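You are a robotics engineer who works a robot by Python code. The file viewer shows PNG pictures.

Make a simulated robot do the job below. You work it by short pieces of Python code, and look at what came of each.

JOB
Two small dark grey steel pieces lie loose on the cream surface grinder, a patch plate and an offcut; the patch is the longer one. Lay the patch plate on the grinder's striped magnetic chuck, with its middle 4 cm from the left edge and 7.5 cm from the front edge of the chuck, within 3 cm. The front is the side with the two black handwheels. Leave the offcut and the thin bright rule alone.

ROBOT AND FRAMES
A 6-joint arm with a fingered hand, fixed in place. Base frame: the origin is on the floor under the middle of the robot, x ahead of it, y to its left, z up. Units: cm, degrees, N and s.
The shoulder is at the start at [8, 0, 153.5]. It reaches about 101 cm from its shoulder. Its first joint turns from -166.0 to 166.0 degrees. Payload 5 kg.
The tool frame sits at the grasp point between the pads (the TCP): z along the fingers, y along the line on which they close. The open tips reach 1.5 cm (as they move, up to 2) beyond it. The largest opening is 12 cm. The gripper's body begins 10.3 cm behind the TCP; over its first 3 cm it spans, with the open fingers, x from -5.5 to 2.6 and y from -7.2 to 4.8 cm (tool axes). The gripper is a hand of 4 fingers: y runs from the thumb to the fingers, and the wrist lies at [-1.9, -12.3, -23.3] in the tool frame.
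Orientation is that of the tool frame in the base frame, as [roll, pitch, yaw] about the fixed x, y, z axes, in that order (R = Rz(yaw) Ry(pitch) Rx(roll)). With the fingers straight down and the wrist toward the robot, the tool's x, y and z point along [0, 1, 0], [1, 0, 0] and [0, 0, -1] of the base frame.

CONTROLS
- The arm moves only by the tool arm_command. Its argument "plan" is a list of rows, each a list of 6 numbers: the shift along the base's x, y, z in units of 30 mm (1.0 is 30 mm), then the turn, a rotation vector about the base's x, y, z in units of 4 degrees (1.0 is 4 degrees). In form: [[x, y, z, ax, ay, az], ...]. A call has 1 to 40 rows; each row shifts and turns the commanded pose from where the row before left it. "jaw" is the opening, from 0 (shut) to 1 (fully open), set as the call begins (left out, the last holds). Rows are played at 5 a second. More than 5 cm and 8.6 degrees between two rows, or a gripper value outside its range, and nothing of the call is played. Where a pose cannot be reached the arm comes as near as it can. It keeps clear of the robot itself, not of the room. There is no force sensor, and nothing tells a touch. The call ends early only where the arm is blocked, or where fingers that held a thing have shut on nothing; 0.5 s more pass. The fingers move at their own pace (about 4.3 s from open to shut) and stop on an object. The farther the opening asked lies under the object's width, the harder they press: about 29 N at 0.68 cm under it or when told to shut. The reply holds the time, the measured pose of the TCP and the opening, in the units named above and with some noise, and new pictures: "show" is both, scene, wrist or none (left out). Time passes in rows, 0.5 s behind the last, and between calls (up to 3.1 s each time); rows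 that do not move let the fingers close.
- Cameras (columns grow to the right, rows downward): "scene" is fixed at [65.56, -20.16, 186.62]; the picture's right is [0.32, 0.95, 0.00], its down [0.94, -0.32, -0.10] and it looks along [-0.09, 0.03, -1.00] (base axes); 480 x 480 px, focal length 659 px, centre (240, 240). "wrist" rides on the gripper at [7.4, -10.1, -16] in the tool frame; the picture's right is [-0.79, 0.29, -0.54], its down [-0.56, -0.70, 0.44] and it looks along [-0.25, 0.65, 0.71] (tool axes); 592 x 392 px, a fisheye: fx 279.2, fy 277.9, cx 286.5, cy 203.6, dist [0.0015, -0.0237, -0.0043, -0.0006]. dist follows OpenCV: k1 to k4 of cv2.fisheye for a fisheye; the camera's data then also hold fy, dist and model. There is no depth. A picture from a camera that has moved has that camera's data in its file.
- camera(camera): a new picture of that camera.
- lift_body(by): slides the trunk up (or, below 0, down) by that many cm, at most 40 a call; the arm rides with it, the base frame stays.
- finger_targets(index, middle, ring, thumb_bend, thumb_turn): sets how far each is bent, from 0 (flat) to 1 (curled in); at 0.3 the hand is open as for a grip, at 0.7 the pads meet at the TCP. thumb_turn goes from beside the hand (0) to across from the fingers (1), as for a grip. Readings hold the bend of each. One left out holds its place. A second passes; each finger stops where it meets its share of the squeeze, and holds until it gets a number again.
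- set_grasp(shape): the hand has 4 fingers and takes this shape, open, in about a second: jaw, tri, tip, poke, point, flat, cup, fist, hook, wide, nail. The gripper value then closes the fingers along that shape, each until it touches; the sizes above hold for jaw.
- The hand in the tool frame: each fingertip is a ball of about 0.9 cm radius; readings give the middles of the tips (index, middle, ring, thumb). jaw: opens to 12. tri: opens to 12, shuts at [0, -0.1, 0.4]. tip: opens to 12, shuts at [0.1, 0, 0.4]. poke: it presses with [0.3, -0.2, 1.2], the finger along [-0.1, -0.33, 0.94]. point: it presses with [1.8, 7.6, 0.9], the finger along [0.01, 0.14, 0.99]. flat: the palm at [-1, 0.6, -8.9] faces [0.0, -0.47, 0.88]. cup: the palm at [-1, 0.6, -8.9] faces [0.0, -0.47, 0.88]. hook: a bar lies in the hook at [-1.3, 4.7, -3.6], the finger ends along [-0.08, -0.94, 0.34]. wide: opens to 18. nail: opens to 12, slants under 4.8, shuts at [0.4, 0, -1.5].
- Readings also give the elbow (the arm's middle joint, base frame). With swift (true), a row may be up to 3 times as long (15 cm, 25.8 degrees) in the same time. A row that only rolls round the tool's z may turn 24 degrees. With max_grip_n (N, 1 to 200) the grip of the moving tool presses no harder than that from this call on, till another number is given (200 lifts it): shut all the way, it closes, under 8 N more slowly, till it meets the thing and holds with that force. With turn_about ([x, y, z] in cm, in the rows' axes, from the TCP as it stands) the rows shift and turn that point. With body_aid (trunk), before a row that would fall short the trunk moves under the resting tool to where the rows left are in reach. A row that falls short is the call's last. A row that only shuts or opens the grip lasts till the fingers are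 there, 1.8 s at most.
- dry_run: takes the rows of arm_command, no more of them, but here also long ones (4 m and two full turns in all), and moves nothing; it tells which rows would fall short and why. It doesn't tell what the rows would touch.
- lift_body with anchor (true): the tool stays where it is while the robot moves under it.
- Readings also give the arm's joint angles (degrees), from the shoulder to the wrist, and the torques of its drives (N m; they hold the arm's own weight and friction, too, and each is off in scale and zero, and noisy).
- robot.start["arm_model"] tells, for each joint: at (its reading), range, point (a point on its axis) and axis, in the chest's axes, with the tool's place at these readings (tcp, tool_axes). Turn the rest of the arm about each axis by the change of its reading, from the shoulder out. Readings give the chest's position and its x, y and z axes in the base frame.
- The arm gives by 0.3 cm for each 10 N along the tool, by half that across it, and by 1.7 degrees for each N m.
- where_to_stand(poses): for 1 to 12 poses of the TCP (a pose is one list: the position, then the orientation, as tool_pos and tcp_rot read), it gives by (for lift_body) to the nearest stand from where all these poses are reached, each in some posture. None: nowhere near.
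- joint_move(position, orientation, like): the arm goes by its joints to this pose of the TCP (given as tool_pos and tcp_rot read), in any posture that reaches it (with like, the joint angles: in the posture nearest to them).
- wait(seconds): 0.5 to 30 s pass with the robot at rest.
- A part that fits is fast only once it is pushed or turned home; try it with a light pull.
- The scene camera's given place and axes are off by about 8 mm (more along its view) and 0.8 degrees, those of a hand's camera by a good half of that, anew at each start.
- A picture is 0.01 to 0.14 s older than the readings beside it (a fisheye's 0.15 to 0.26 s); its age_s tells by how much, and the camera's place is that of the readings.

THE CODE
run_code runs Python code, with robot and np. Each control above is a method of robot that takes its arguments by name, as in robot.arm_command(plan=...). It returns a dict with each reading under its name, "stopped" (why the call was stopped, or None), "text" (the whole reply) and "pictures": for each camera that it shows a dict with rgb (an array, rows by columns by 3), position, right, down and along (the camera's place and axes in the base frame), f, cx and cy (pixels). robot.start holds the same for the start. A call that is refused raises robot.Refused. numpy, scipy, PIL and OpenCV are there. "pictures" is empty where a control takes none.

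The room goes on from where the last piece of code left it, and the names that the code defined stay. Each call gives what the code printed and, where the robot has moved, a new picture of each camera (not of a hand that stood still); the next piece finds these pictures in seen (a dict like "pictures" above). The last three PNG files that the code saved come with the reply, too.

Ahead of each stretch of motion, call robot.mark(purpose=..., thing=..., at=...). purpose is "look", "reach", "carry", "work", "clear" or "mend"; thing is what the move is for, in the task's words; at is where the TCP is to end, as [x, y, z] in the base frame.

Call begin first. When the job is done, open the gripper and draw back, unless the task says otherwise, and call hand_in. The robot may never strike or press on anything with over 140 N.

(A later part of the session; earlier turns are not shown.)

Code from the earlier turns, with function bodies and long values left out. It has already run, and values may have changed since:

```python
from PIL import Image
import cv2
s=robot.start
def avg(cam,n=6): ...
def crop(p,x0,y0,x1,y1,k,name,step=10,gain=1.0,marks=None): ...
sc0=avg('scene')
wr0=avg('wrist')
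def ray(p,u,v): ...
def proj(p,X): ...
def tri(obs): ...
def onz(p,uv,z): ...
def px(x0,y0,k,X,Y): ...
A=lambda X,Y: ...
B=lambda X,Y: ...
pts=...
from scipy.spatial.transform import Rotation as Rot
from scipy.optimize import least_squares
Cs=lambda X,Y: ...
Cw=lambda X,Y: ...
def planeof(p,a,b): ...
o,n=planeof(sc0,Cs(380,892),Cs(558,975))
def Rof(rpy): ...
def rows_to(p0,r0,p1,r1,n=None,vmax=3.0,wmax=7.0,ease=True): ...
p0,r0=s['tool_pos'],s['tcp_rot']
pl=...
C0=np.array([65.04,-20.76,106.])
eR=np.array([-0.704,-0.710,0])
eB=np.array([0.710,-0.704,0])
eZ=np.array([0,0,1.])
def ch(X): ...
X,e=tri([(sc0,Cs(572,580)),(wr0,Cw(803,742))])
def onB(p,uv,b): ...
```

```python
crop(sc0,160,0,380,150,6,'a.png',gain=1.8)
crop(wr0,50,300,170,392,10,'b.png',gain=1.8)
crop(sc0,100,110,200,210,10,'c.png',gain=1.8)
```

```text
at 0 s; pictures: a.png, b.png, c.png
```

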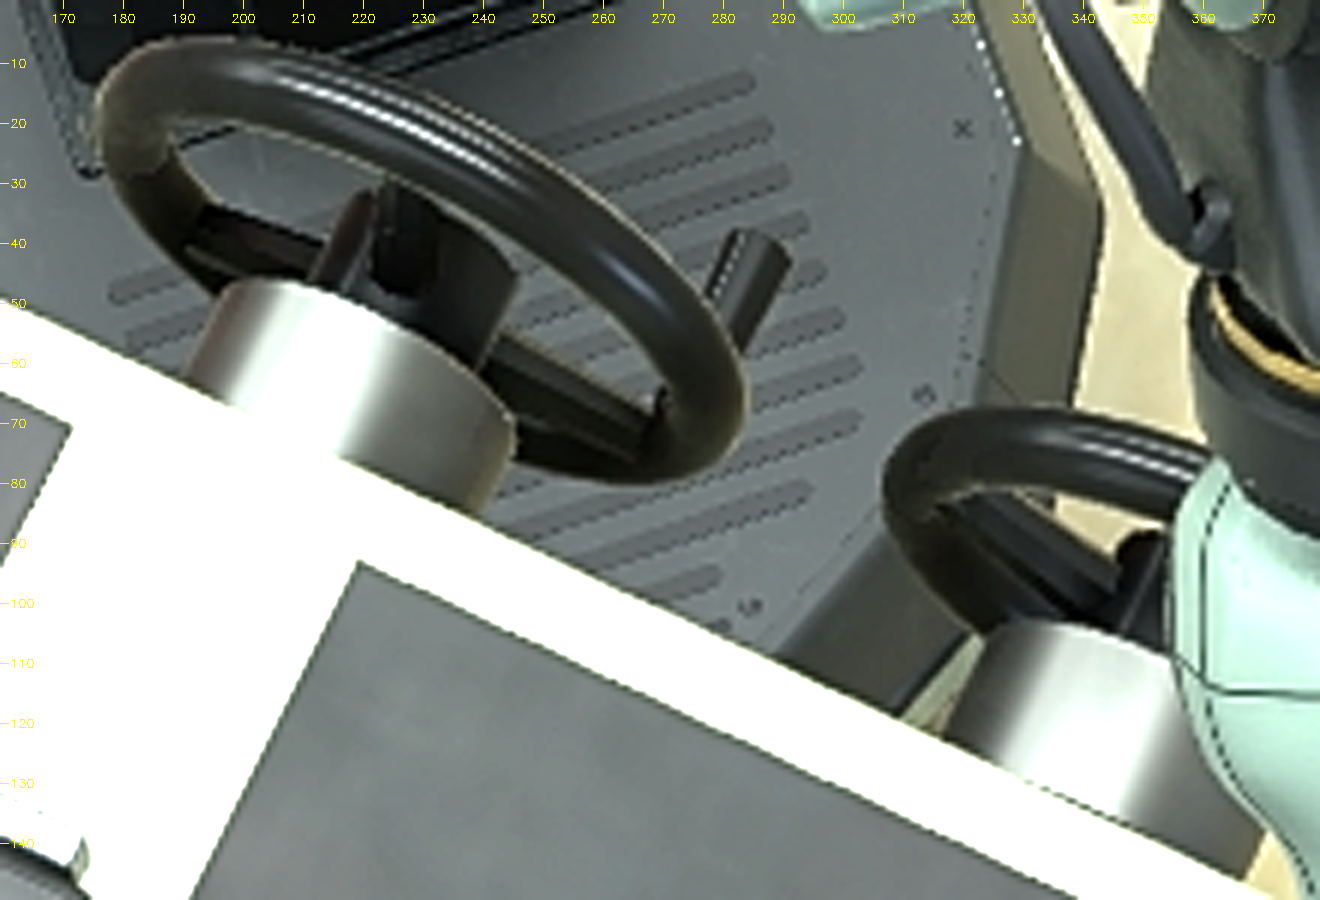

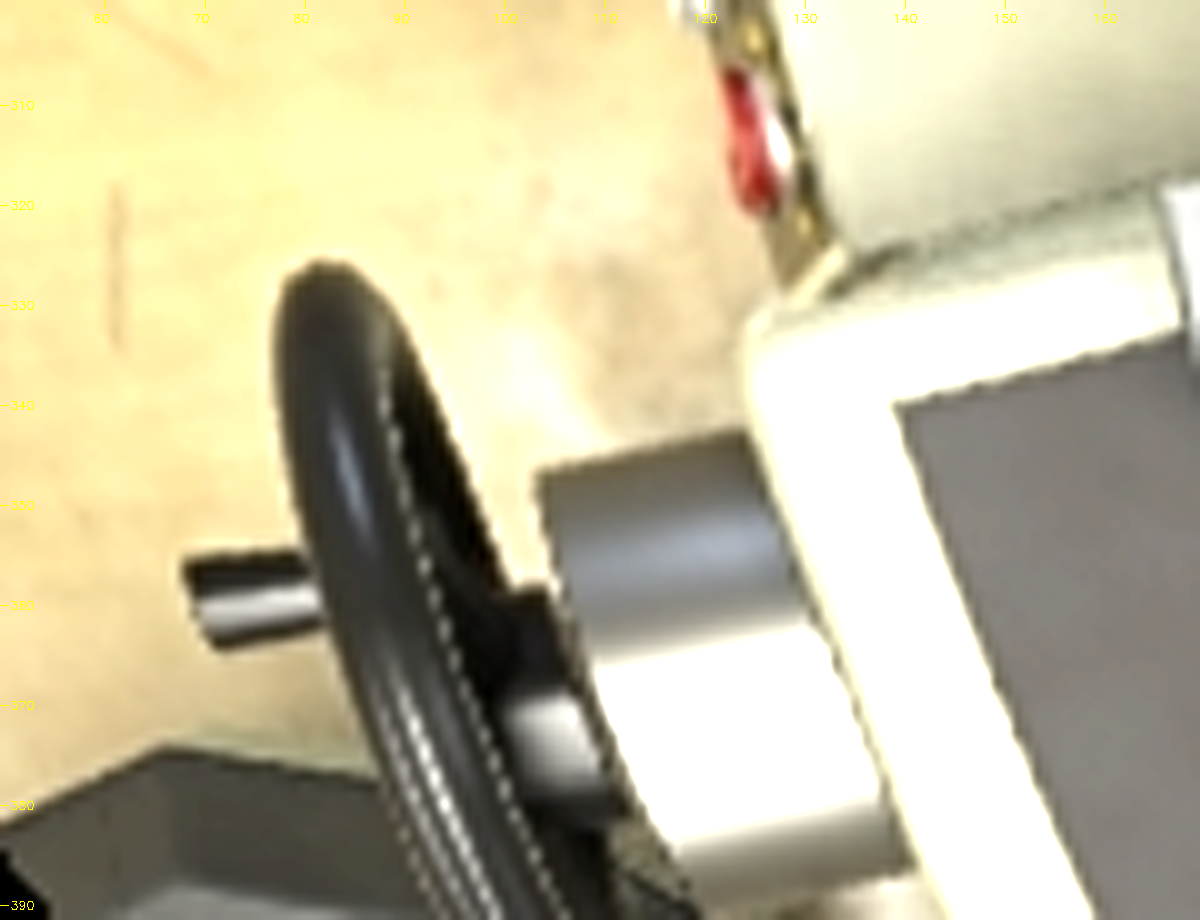

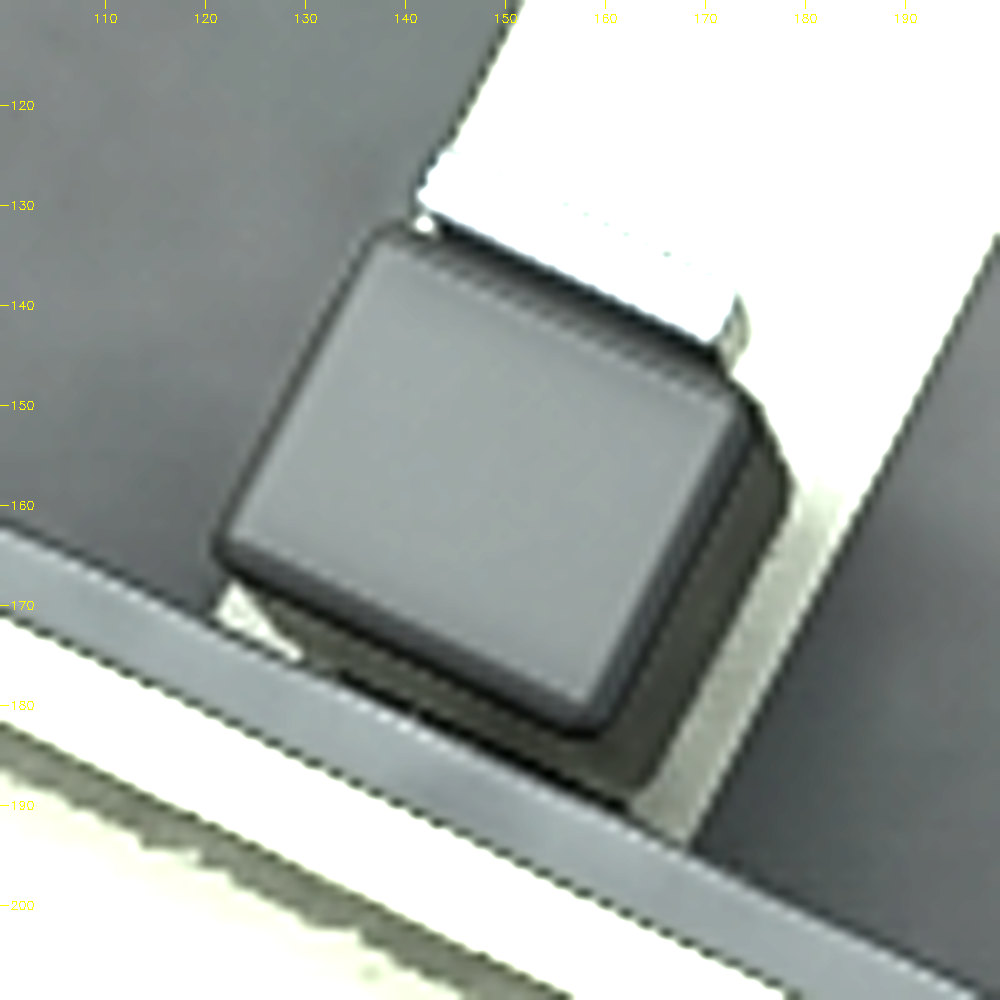

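```python
As=lambda X,Y:px(160,0,6,X,Y); Bw=lambda X,Y:px(50,300,10,X,Y)
obs=[(sc0,As(*q)) for q in [(1190,488),(1100,450),(1020,438),(950,450),(915,490),(935,550),(1000,615)]]+[(wr0,Bw(*q)) for q in [(330,305),(335,420),(375,600),(430,750),(500,900),(440,520)]]
def res(x):
    t=np.linspace(0,2*np.pi,1440); P=C0+x[0]*eR+x[1]*eB+x[2]*eZ+x[3]*(np.outer(np.cos(t),eR)+np.outer(np.sin(t),eZ))
    out=[]
    for p,uv in obs:
        o,d=ray(p,*uv); out.append(np.linalg.norm(np.cross(P-o,d),axis=1).min())
    return out
for z0 in(-22,-28):
    f=least_squares(res,[-4,-37,z0,7],diff_step=1e-3); print('wheel',f.x,'top z',106+f.x[2]+f.x[3]+1,np.round(f.fun,2))
Cc=lambda X,Y:px(100,110,10,X,Y)
b=onz(sc0,Cc(652,795),89.7); o,d=ray(sc0,*Cc(600,738)); t=((b-o)[:2]@d[:2])/(d[:2]@d[:2]); print('block',ch(b),o+t*d)
P0=np.array([57.15,-1.88,90.5]); print('plate',ch(P0))
def ori(yaw,lean):
    R=Rof([180,0,yaw])*Rot.from_euler('y',-lean,degrees=True); return R.as_euler('xyz',degrees=True)
def at(p,r,v): return np.array(p)+Rof(r).apply(v)
rg=ori(128,55); print(rg,'cam',at(P0,rg,[7.4,-10.1,-16]),ch(at(P0,rg,[7.4,-10.1,-16])),'wrist',at(P0,rg,[-1.9,-12.3,-23.3]))
T=C0+4*eR+6.5*eB+1.2*eZ; rp=ori(135,55); print(T,ch(at(T,rp,[7.4,-10.1,-16])),ch(at(T,rp,[-1.9,-12.3,-23.3])))
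W=[(p0,r0),(P0+[0,0,12],rg),(P0,rg),(P0+[0,0,20],rg),(T-12*eB+eZ,rp),(T,rp)]
pl=sum([rows_to(*W[i],*W[i+1],n=n_,ease=False) for i,n_ in enumerate([10,4,5,5,4])],[])
print(robot.dry_run(plan=pl)['text'])
```

```text
wheel [ -3.57 -37.32 -21.89   8.06] top z 93.17401190737463 [0.11 0.12 0.1  0.03 0.07 0.04 0.08 0.   0.05 0.05 0.02 0.04 0.04]
wheel [ -3.57 -37.33 -21.93   8.07] top z 93.14252390447382 [0.1  0.12 0.11 0.03 0.07 0.04 0.07 0.01 0.06 0.05 0.02 0.04 0.04]
block [ 16.75 -10.55 -16.3 ] [ 45.79 -25.39  94.86]
plate [ -7.85 -18.89 -15.5 ]
[180.  55. 128.] cam [38.51  5.57 93.62] [ -0.02 -37.38 -12.38] wrist [ 36.38   4.73 105.42]
[ 66.84 -28.18 107.2 ] [ 14.02 -10.89   4.32] [ 16.22 -11.55  16.12]
every row is in reach
fingertips at the last pose, as now bent (base frame): [[71.5, -23.3, 106.4], [72.5, -24.1, 108.1], [73.1, -24.7, 110.2], [62.0, -33.2, 107.2]]
at 0 s; pictures: scene, wrist
```

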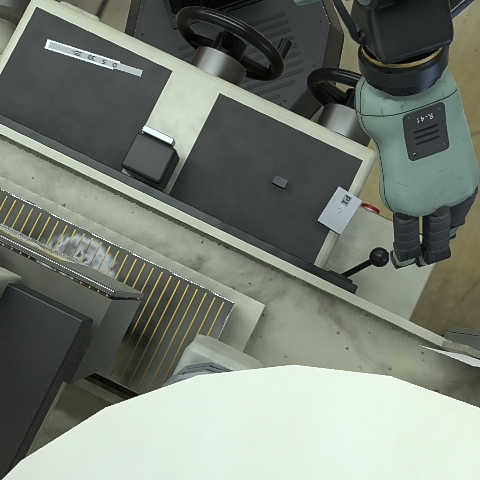

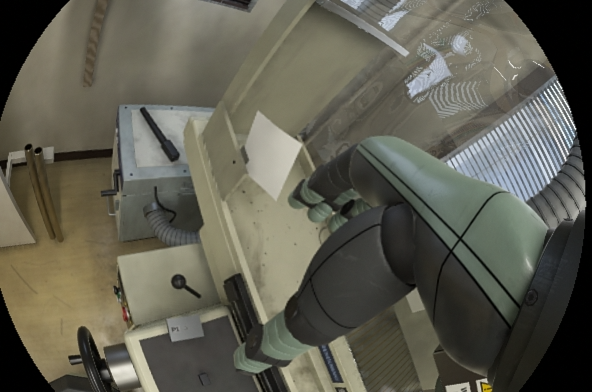

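```python
from scipy.ndimage import map_coordinates
def profile(p,a,b,w=4,step=0.25):
    g=p['rgb'].astype(float).mean(2); a=np.array(a);b=np.array(b);d=(b-a)/np.linalg.norm(b-a);n=np.array([-d[1],d[0]])
    yy,xx=np.mgrid[:g.shape[0],:g.shape[1]]; s_=(xx-a[0])*d[0]+(yy-a[1])*d[1]; t=(xx-a[0])*n[0]+(yy-a[1])*n[1]
    m=(s_>0)&(s_<np.linalg.norm(b-a))&(abs(t)<w); o=np.argsort(t[m]); return t[m][o],g[m][o]
for nm,a,b in [('plate back/cream',A(568,709),A(625,745)),('plate back/mat',A(470,647),A(545,694)),('offcut back',A(105,342),A(190,384)),('plate front',A(645,378),A(700,412))]:
    t,g=profile(sc0,a,b); print(nm); print([ (float(x),int(np.interp(x,t,g))) for x in np.arange(-2,3.1,0.33).round(2)])
crop(sc0,330,0,480,290,5,'a.png',gain=1.5,marks=[proj(sc0,at(p0,r0,v)) for v in s['fingertips']+[[-1.9,-12.3,-23.3],[-5.5,4,-10.3],[2.6,4,-10.3],[-5.5,0,-13.3],[2.6,0,-13.3],[-6,-5,-15.5]]])
print([proj(wr0,at(p0,r0,v)) for v in s['fingertips']])
crop(wr0,220,160,400,392,5,'b.png',gain=1.5,marks=[proj(wr0,at(p0,r0,v)) for v in s['fingertips']])
```

```text
plate back/cream
[(-2.0, 163), (-1.67, 164), (-1.34, 166), (-1.01, 169), (-0.68, 175), (-0.35, 180), (-0.02, 157), (0.31, 92), (0.64, 51), (0.97, 41), (1.3, 84), (1.63, 121), (1.96, 135), (2.29, 128), (2.62, 122), (2.95, 126)]
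plate back/mat
[(-2.0, 165), (-1.67, 165), (-1.34, 167), (-1.01, 172), (-0.68, 182), (-0.35, 191), (-0.02, 159), (0.31, 103), (0.64, 47), (0.97, 32), (1.3, 25), (1.63, 35), (1.96, 47), (2.29, 46), (2.62, 47), (2.95, 48)]
offcut back
[(-2.0, 93), (-1.67, 96), (-1.34, 94), (-1.01, 99), (-0.68, 101), (-0.35, 83), (-0.02, 58), (0.31, 27), (0.64, 9), (0.97, 7), (1.3, 20), (1.63, 44), (1.96, 64), (2.29, 61), (2.62, 60), (2.95, 58)]
plate front
[(-2.0, 60), (-1.67, 55), (-1.34, 53), (-1.01, 51), (-0.68, 54), (-0.35, 63), (-0.02, 115), (0.31, 172), (0.64, 188), (0.97, 188), (1.3, 183), (1.63, 177), (1.96, 180), (2.29, 176), (2.62, 175), (2.95, 174)]
[array([299.44, 193.42]), array([317.52, 206.65]), array([338.19, 217.77]), array([251.71, 348.55])]
at 0 s; pictures: a.png, b.png
```

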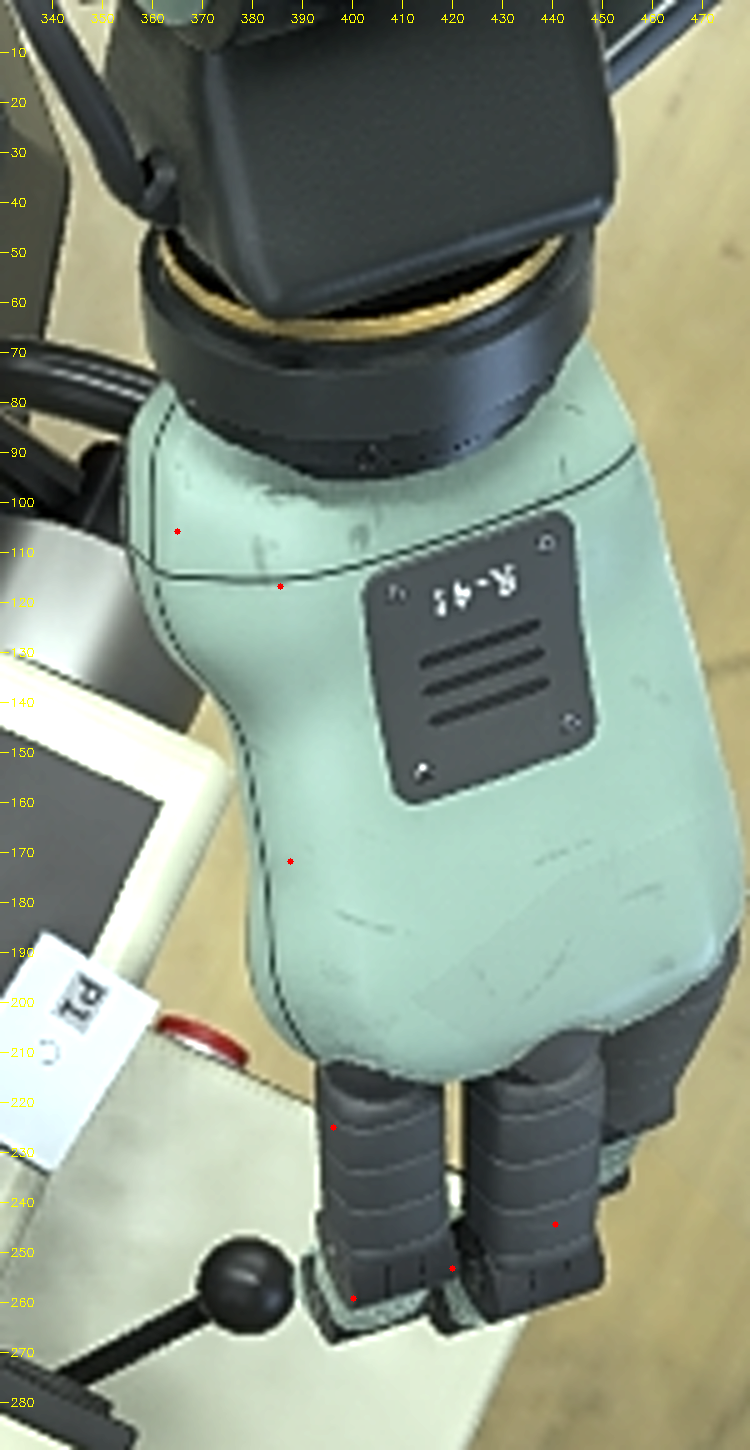

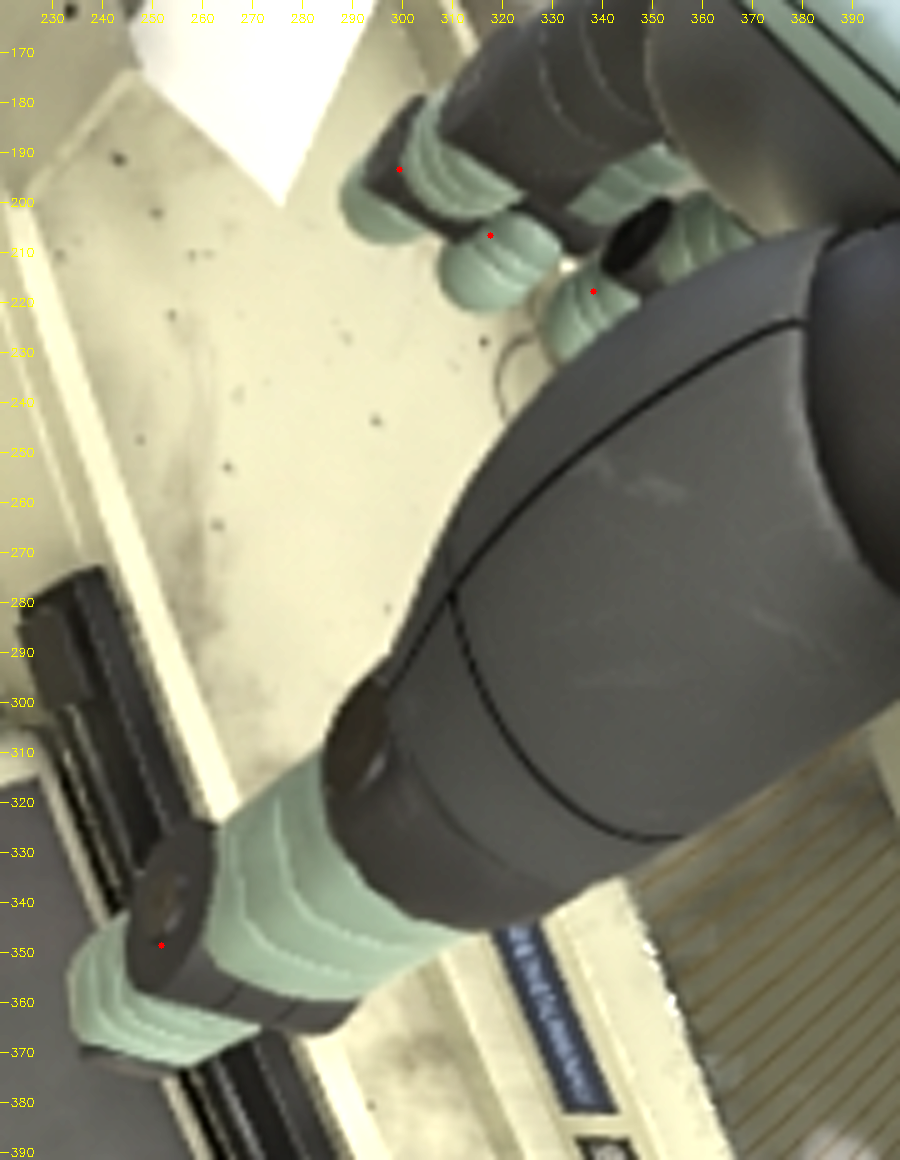

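```python
def brief(r):
    for k in ('stopped','time_s','tool_pos','tcp_rot','gripper_width','bend','fingertips','joint angles','joint torques','elbow','chest position'): print(k,r.get(k))
rg=[180,45,130]; pre=np.array([56.2,-0.7,100.0])
robot.mark(purpose='reach',thing='patch plate',at=[56.9,-1.5,91.0])
r=robot.set_grasp(shape='tip'); brief(r)
pl=rows_to(r['tool_pos'],r['tcp_rot'],pre,rg)
d=robot.dry_run(plan=pl)['text']; print(len(pl),d)
if 'every row' in d:
    r1=robot.arm_command(plan=pl,jaw=6.6/12); brief(r1)
    sc1=avg('scene'); wr1=avg('wrist')
    crop(sc1,200,0,480,300,4,'a.png',gain=1.4,step=20); crop(wr1,0,0,592,392,3,'b.png',gain=1.3,step=20)
```

```text
stopped None
time_s 0.9
tool_pos [59.62, -0.5, 122.9]
tcp_rot [179.8, 0.0, 89.9]
gripper_width 11.62
bend [0.32, 0.9, 0.94, 0.3, 0.97]
fingertips [[-0.04, 6.35, 0.44], [-1.22, -0.41, -4.98], [-3.35, -0.93, -6.26], [0.04, -7.01, 0.18]]
joint angles [3.5, 24.0, 0.0, 128.3, 2.3, -115.2, -1.8]
joint torques [-0.63, 19.58, 0.38, 6.39, 0.21, 1.44, -0.11]
elbow [28.04, -1.08, 117.9]
chest position [0.07, 0.04, 153.58]
13 every row is in reach
fingertips at the last pose, as now bent (base frame): [[61.3, 3.2, 99.7], [54.2, 1.1, 104.5], [54.2, 0.4, 106.9], [50.9, -5.3, 99.9]]
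stopped None
time_s 3.9
tool_pos [56.34, -0.68, 100.05]
tcp_rot [-179.8, 44.9, 130.2]
gripper_width 6.44
bend [0.47, 0.93, 0.95, 0.48, 1.0]
fingertips [[0.03, 4.23, 0.56], [-1.18, -0.41, -5.5], [-3.34, -0.8, -6.44], [-0.03, -4.26, 0.33]]
joint angles [-5.9, -11.8, 0.0, 116.9, -9.6, -50.2, -47.8]
joint torques [-0.28, 7.92, 0.01, 11.2, -0.02, 1.71, -0.1]
elbow [3.34, -0.72, 112.77]
chest position [0.07, 0.04, 153.58]
at 4 s; pictures: scene, wrist, a.png, b.png
```

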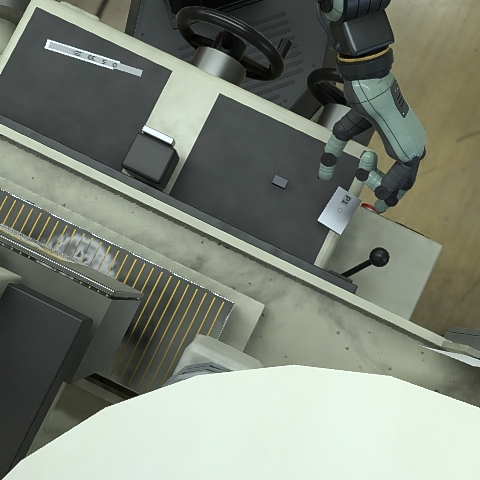

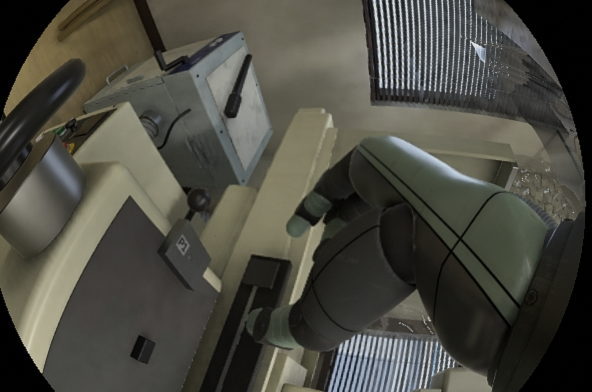

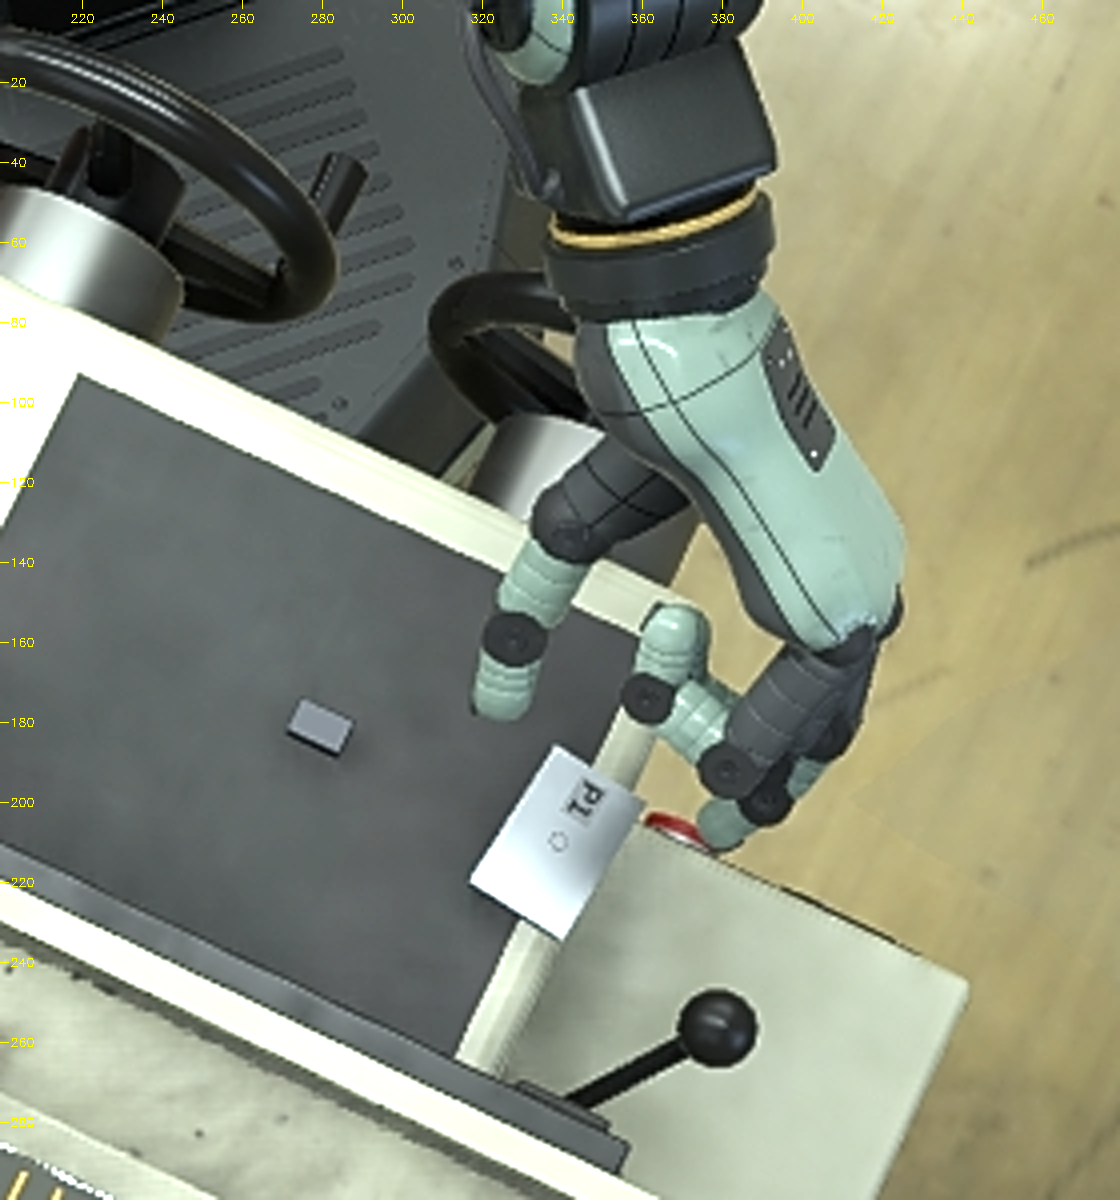

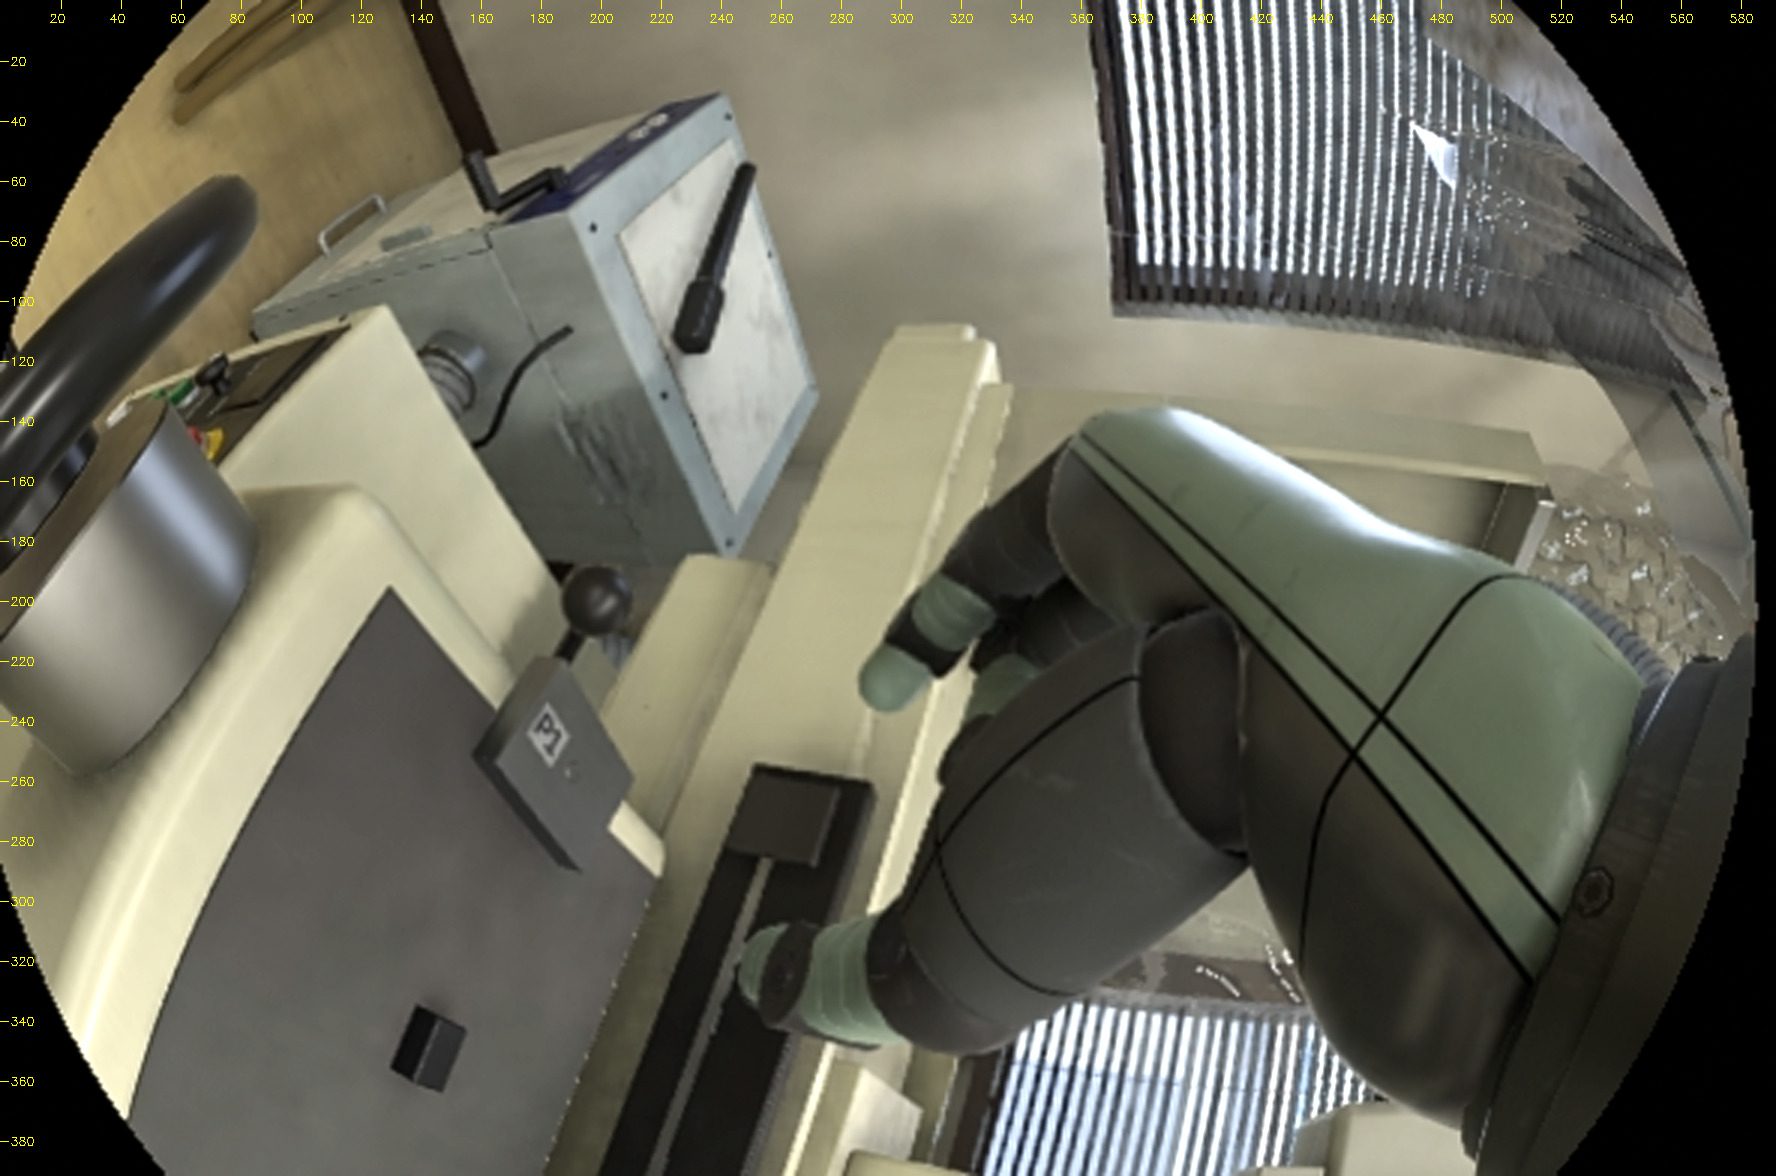

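```python
tips1=[at(r1['tool_pos'],r1['tcp_rot'],v) for v in r1['fingertips']]
crop(wr1,115,180,325,375,7,'a.png',gain=1.8,marks=[proj(wr1,X) for X in tips1])
crop(sc1,300,130,450,280,8,'b.png',gain=1.3,marks=[proj(sc1,X) for X in tips1])
a=cv2.resize(wr1['rgb'][20:200,110:290],None,fx=5,fy=5,interpolation=cv2.INTER_CUBIC); b=cv2.resize(wr0['rgb'][95:275,90:270],None,fx=5,fy=5,interpolation=cv2.INTER_CUBIC)
Image.fromarray(np.clip(np.hstack([a,b])*1.4,0,255).astype(np.uint8)).save('c.png')
```

```text
at 4 s; pictures: a.png, b.png, c.png
```

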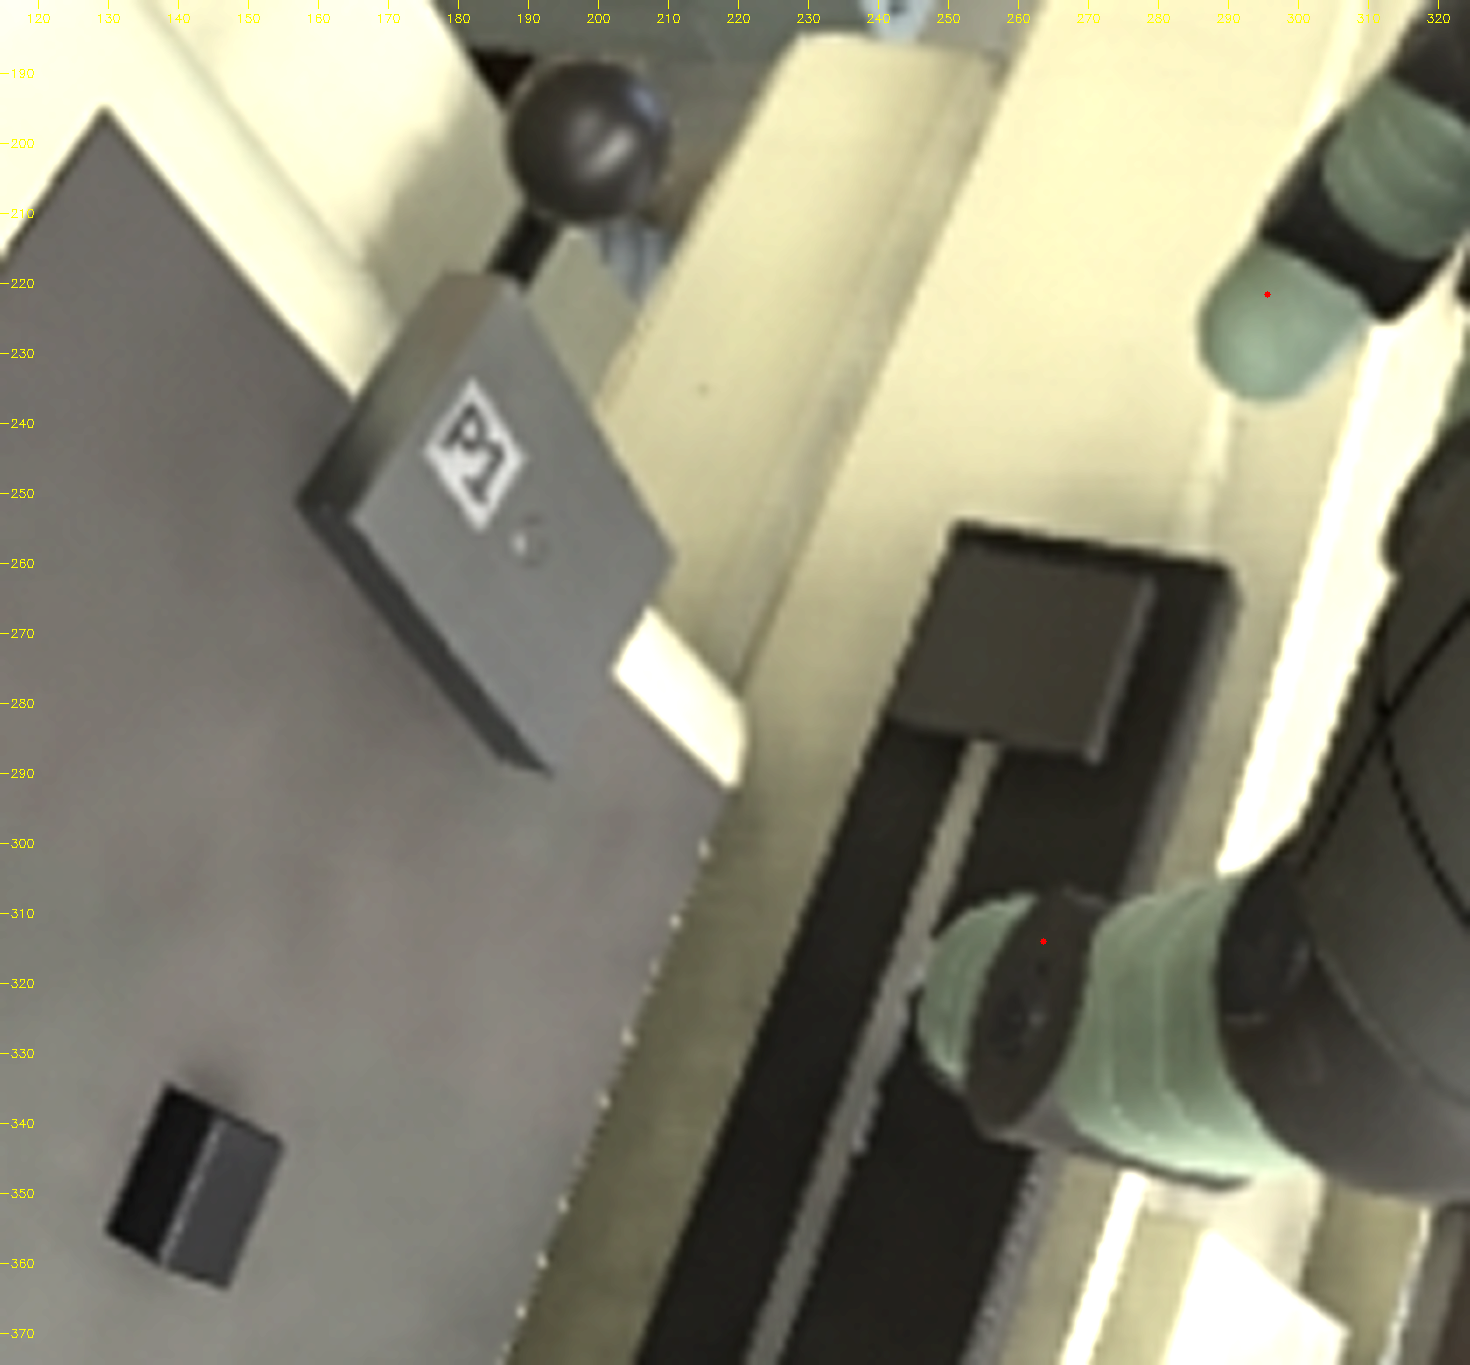

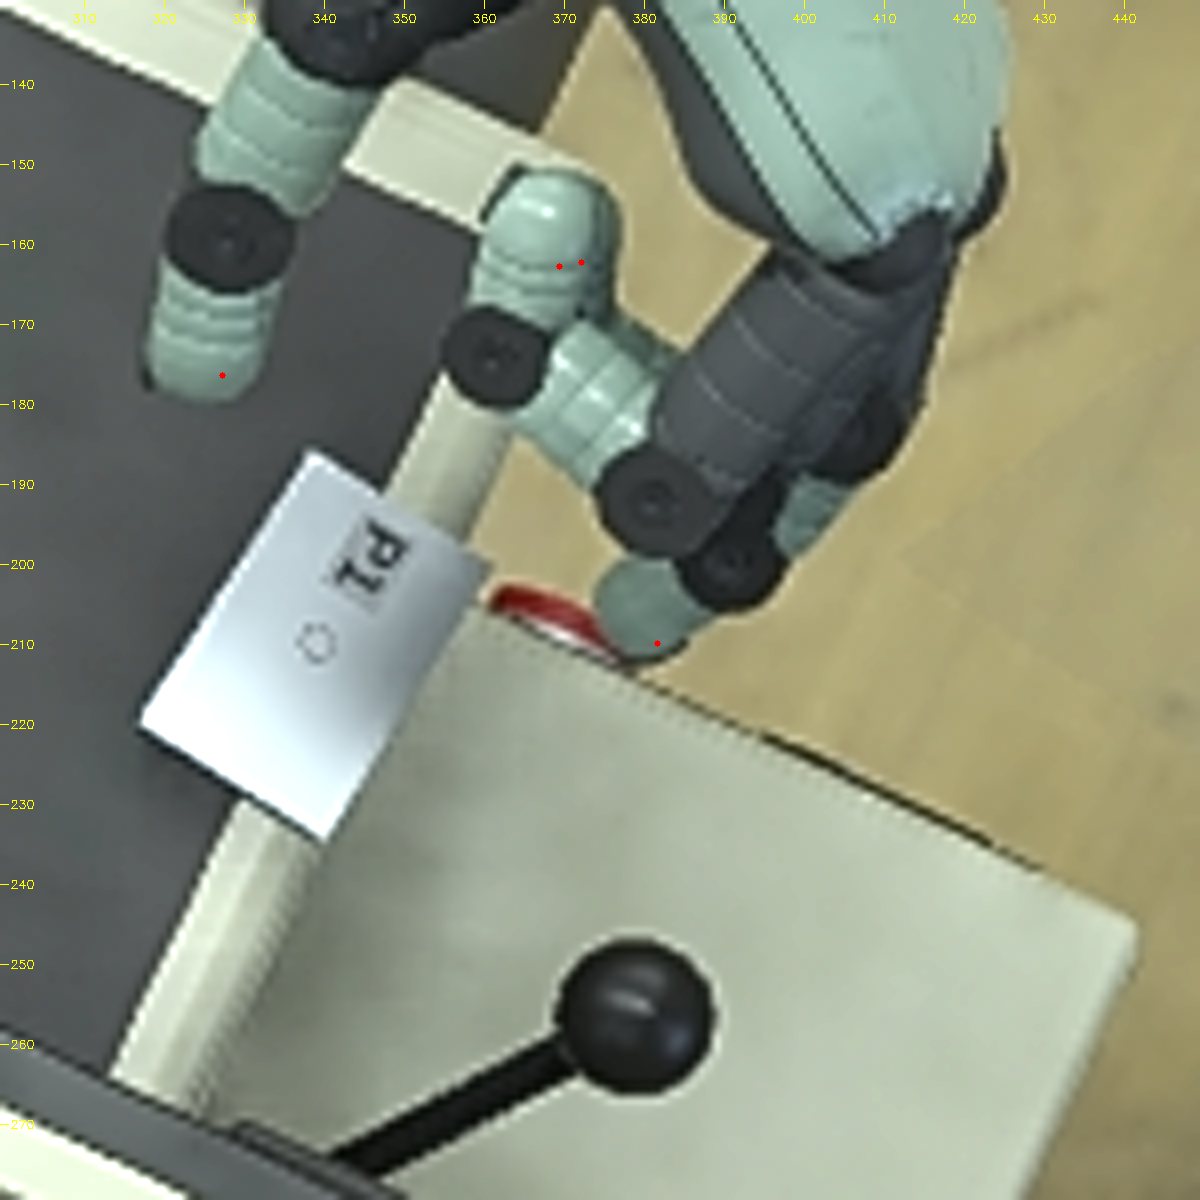

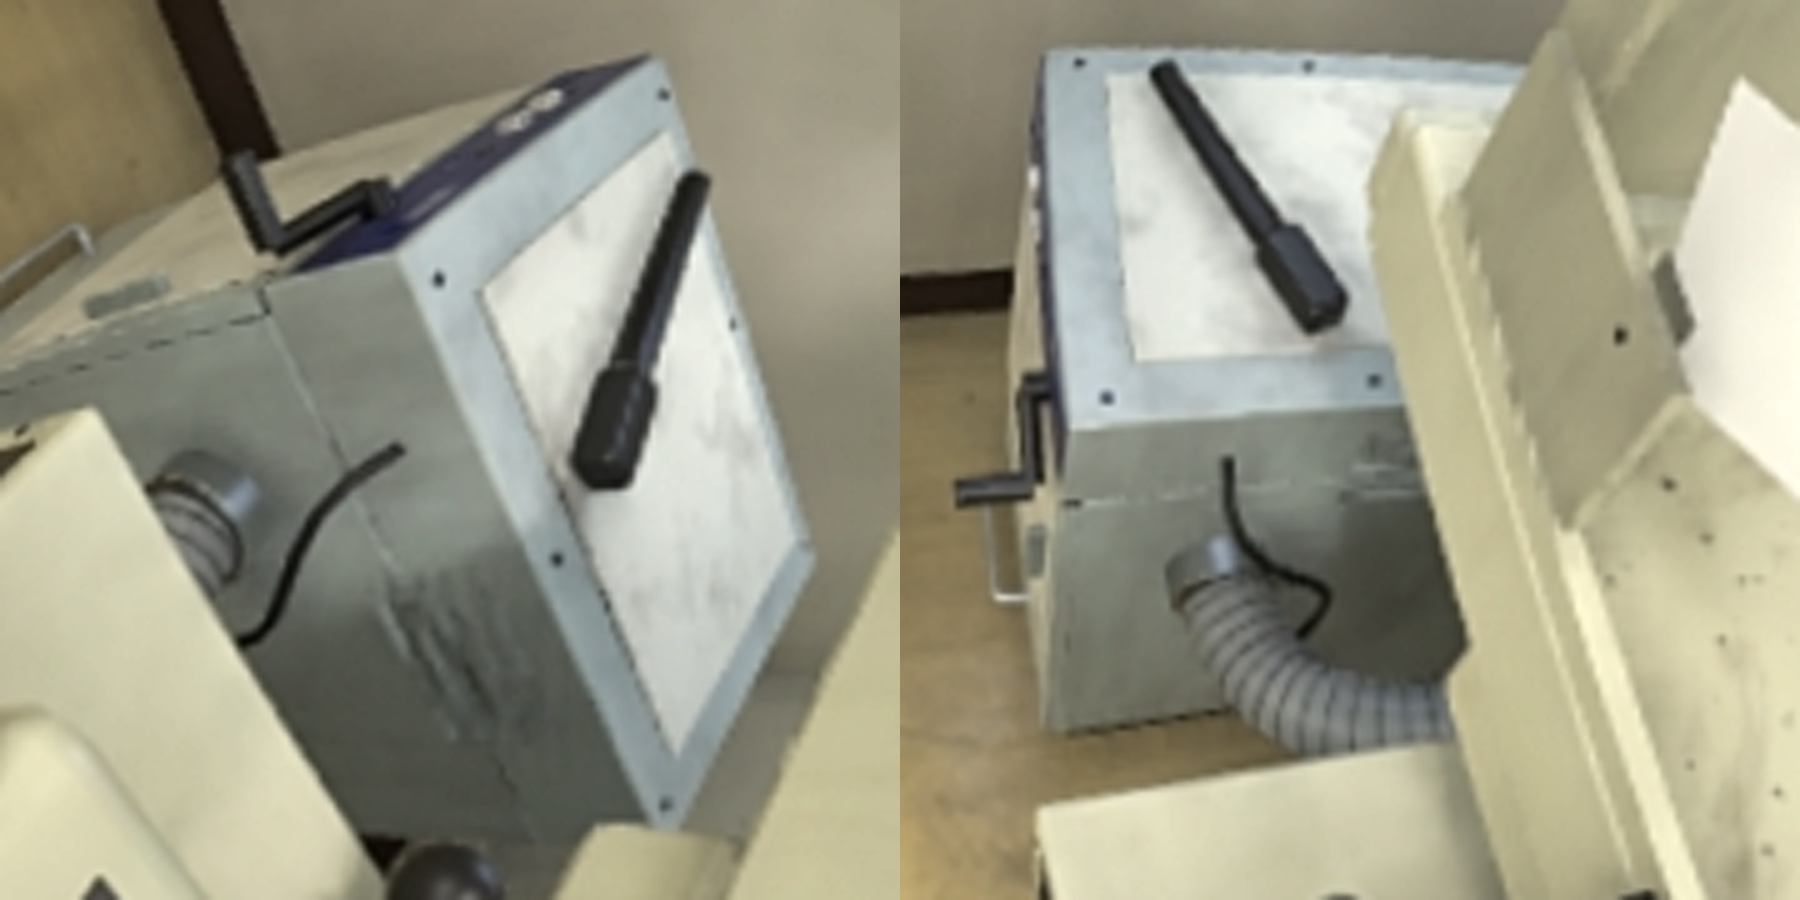

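```python
W1=lambda X,Y:px(115,180,7,X,Y); S1=lambda X,Y:px(300,130,8,X,Y)
D1=lambda X,Y:px(110,20,5,X,Y); D0=lambda X,Y:px(90,95,5,X-900,Y); F0=lambda X,Y:px(220,160,5,X,Y)
views={'s':sc0,'w0':wr0,'w1':wr1}
O={'p_fr':{'s':A(631,369),'w0':B(495,498),'w1':W1(349,517)},
'p_fl':{'s':A(817,486),'w0':B(452,312),'w1':W1(507,277)},
'p_bl':{'s':A(644,757),'w0':B(711,277),'w1':W1(680,559)},
'p_br':{'s':A(461,641),'w0':B(755,447),'w1':W1(555,778)},
'mat_fl':{'s':A(824,162),'w0':B(232,482),'w1':W1(106,103)},
'knob':{'s':A(955,937),'w0':B(549,15),'w1':W1(589,141)},
'off':{'s':A(162,330),'w0':B(762,792),'w1':W1(224,1203)},
'ring':{'s':S1(316,643),'w0':B(602,384),'w1':W1(528,543)},
'box':{'s':S1(1140,928),'w0':D0(1038,806),'w1':D1(93,406)},
'd1':{'w0':D0(1106,398),'w1':D1(439,278)},'d2':{'w0':D0(1374,380),'w1':D1(557,558)},
'd3':{'w0':D0(1079,63),'w1':D1(664,94)},'d4':{'w0':D0(1308,66),'w1':D1(734,324)},
'd5':{'w0':D0(1135,360),'w1':D1(480,291)},'d6':{'w0':D0(1108,74),'w1':D1(669,132)},
'hood':{'s':Cs(795,735),'w0':Cw(675,497)},'guard':{'s':Cs(572,580),'w0':Cw(803,742)}}
SIG={'hood':2.0,'guard':1.5,'box':1.2}
KN=[('w1',W1(1267,335),tips1[0],1.0),('w1',W1(1015,998),tips1[3],1.5),('s',S1(203,347),tips1[3],0.8),('s',S1(645,608),tips1[0],0.8),('s',S1(545,228),tips1[2],1.2),
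    ('w0',F0(487,265),at(p0,r0,s['fingertips'][1]),1.0),('w0',F0(387,197),at(p0,r0,s['fingertips'][0]),1.2)]
def adj(p,e,e2=None):
    q=dict(p); M=np.array([p['right'],p['down'],p['along']]).T
    if e2 is not None: e=e+e2
    q['position']=np.array(p['position'])+M@e[:3]; M2=M@Rot.from_rotvec(e[3:],degrees=True).as_matrix()
    q['right'],q['down'],q['along']=M2.T; return q
def bundle(level=()):
    names=list(O); wn=[v for v in views if v!='s']; n0=12+6*len(wn)
    X0=np.array([tri([(views[v],uv) for v,uv in O[n].items()])[0] for n in names])
    def cams(x):
        c={'s':adj(views['s'],x[:6])}
        for i,v in enumerate(wn): c[v]=adj(views[v],x[6:12],x[12+6*i:18+6*i])
        return c
    def res(x):
        c=cams(x); X=x[n0:].reshape(-1,3); out=[x[:6]/[.6,.6,1.0,.6,.6,.6],x[6:12]/[.35,.35,.5,.35,.35,.35],x[12:n0]/np.tile([.04,.04,.04,.08,.08,.08],len(wn))]
        for n,P in zip(names,X):
            for v,uv in O[n].items(): out.append((proj(c[v],P)-uv)/SIG.get(n,0.5))
        for v,uv,P,sg in KN: out.append((proj(c[v],P)-uv)/sg)
        for g in level:
            z=np.array([X[names.index(n),2] for n in g]); out.append((z-z.mean())/0.03)
        return np.concatenate(out)
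    f=least_squares(res,np.r_[np.zeros(n0),X0.ravel()]); cov=np.linalg.inv(f.jac.T@f.jac); sd=np.sqrt(np.diag(cov))[n0:].reshape(-1,3)
    print('cost',2*f.cost,len(f.fun)-len(f.x),'scene',f.x[:6],'wrist',f.x[6:12])
    return cams(f.x),dict(zip(names,f.x[n0:].reshape(-1,3))),dict(zip(names,sd)),f.x
cam,PX,SD,xx=bundle([('p_fr','p_fl','p_bl','p_br','ring')])
for n in PX: print(n,PX[n],SD[n])
for v,uv,P,sg in KN: print(v,proj(cam[v],P)-uv)
for n,q in [('p_fr',W1(295,503)),('p_br',W1(499,763)),('p_fl',W1(448,271))]:
    o,d=ray(cam['w1'],*q); t=((PX[n]-o)[:2]@d[:2])/(d[:2]@d[:2]); print('bottom',o+t*d)
Pc=np.mean([PX[n] for n in('p_fr','p_fl','p_bl','p_br')],0); w=(PX['p_fl']-PX['p_fr']+PX['p_bl']-PX['p_br'])/2; l=(PX['p_fl']-PX['p_bl']+PX['p_fr']-PX['p_br'])/2
print(Pc,np.linalg.norm(w),np.linalg.norm(l),np.degrees(np.arctan2(w[1],w[0])),np.degrees(np.arctan2(l[1],l[0])))
```

```text
cost 17.167707243704154 54 scene [ 0.36  0.11  0.5  -0.22 -0.03  0.18] wrist [ 0.23 -0.44  0.44  0.08 -0.24 -0.07]
p_fr [54.35 -0.72 90.49] [0.09 0.07 0.09]
p_fl [57.46  1.76 90.48] [0.09 0.07 0.09]
p_bl [61.19 -2.93 90.5 ] [0.09 0.07 0.09]
p_br [58.09 -5.37 90.49] [0.09 0.08 0.09]
mat_fl [51.73  4.19 89.41] [0.1  0.08 0.14]
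knob [66.13  2.5  85.04] [0.12 0.08 0.16]
off [50.89 -8.59 90.55] [0.1  0.1  0.11]
ring [57.75 -1.83 90.49] [0.09 0.07 0.09]
box [68.11 18.18 66.16] [0.26 0.25 0.59]
d1 [93.94 31.65 60.15] [0.47 0.41 0.65]
d2 [107.33  18.27  60.34] [0.64 0.33 0.69]
d3 [115.51  53.29  59.78] [0.77 0.77 0.81]
d4 [129.06  39.86  59.83] [1.01 0.68 0.86]
d5 [97.44 31.95 60.29] [0.5  0.42 0.66]
d6 [115.93  50.38  60.26] [0.77 0.73 0.79]
hood [ 67.37 -25.08 116.58] [0.24 0.27 0.41]
guard [ 61.73 -29.08 118.46] [0.19 0.26 0.31]
w1 [-1.26  0.18]
w1 [1.46 0.63]
s [ 0.49 -0.45]
s [0.03 0.45]
s [-0.09  0.52]
w0 [-0.47 -0.22]
w0 [1.05 0.05]
bottom [54.36 -0.71 89.57]
bottom [58.08 -5.39 89.5 ]
bottom [57.45  1.71 89.41]
[57.77 -1.82 90.49] 3.9566395939542267 5.976291408506118 38.46143046481011 128.64828477750513
at 4 s; pictures: none, as the robot has not moved
```

```python
o,n=planeof(cam['s'],Cs(5,157),Cs(936,609)); zs=[]
for q in [Cw(270,640),Cw(335,800),Cw(402,968)]:
    a,d=ray(cam['w0'],*q); X=a+d*((o-a)@n)/(d@n); zs.append(X[2]); print('front edge',X)
zc=np.mean(zs); C0=onz(cam['s'],Cs(938,609),zc); eR=onz(cam['s'],Cs(5,156),zc)-C0; eR/=np.linalg.norm(eR); eB=np.cross(eZ,eR)
print(C0,eR,eB,'hood',ch(PX['hood']),'guard',ch(PX['guard']))
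G1=lambda X,Y:px(0,0,3,X,Y)
obs=[(cam['s'],As(*q)) for q in [(1190,488),(1100,450),(1020,438),(950,450),(915,490),(935,550),(1000,615)]]+[(cam['w0'],Bw(*q)) for q in [(330,305),(335,420),(375,600),(430,750),(500,900),(440,520)]]+[(cam['w1'],G1(*q)) for q in [(222,212),(150,285),(80,350),(20,412)]]
f=least_squares(res,[-4,-37,-22,8],diff_step=1e-3); wh=f.x; print('wheel',wh,'top',zc+wh[2]+wh[3]+1,np.round(f.fun,2))
t=np.linspace(0,2*np.pi,720); RIM=C0+wh[0]*eR+wh[1]*eB+wh[2]*eZ+wh[3]*(np.outer(np.cos(t),eR)+np.outer(np.sin(t),eZ))
mid=np.array([Pc[0],Pc[1],90.40])+0.1*l/np.linalg.norm(l)
for lean in(42,44,45):
  for yaw in(130,133):
    rr=[180,lean,yaw]; G=mid-Rof(rr).apply([0.03,0,0.47]); c=at(G,rr,[7.4,-10.1,-16]); print(lean,yaw,G,c,np.linalg.norm(RIM-c,axis=1).min()-1)
```

```text
front edge [ 64.11 -21.96 106.25]
front edge [ 60.54 -25.55 106.28]
front edge [ 56.44 -29.67 106.28]
[ 65.45 -20.58 106.27] [-0.71 -0.71  0.  ] [ 0.71 -0.71  0.  ] hood [ 1.83  4.54 10.31] guard [ 8.64  3.35 12.19]
wheel [ -3.61 -37.13 -22.57   8.05] top 92.74675510395731 [0.1  0.12 0.1  0.05 0.09 0.05 0.11 0.01 0.02 0.07 0.03 0.04 0.09 0.03
 0.1  0.03 0.06]
42 130 [57.52 -1.51 90.77] [39.37  4.41 97.71] 5.683080476791231
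42 133 [57.51 -1.52 90.77] [39.07  3.44 97.71] 6.051502682675783
44 130 [57.52 -1.5  90.76] [39.21  4.6  97.13] 5.094249267542676
44 133 [57.5  -1.51 90.76] [38.91  3.62 97.13] 5.467483813375962
45 130 [57.51 -1.5  90.75] [39.14  4.68 96.83] 4.800108337956447
45 133 [57.5  -1.51 90.75] [38.83  3.7  96.83] 5.1760185583670575
at 4 s; pictures: none, as the robot has not moved
```

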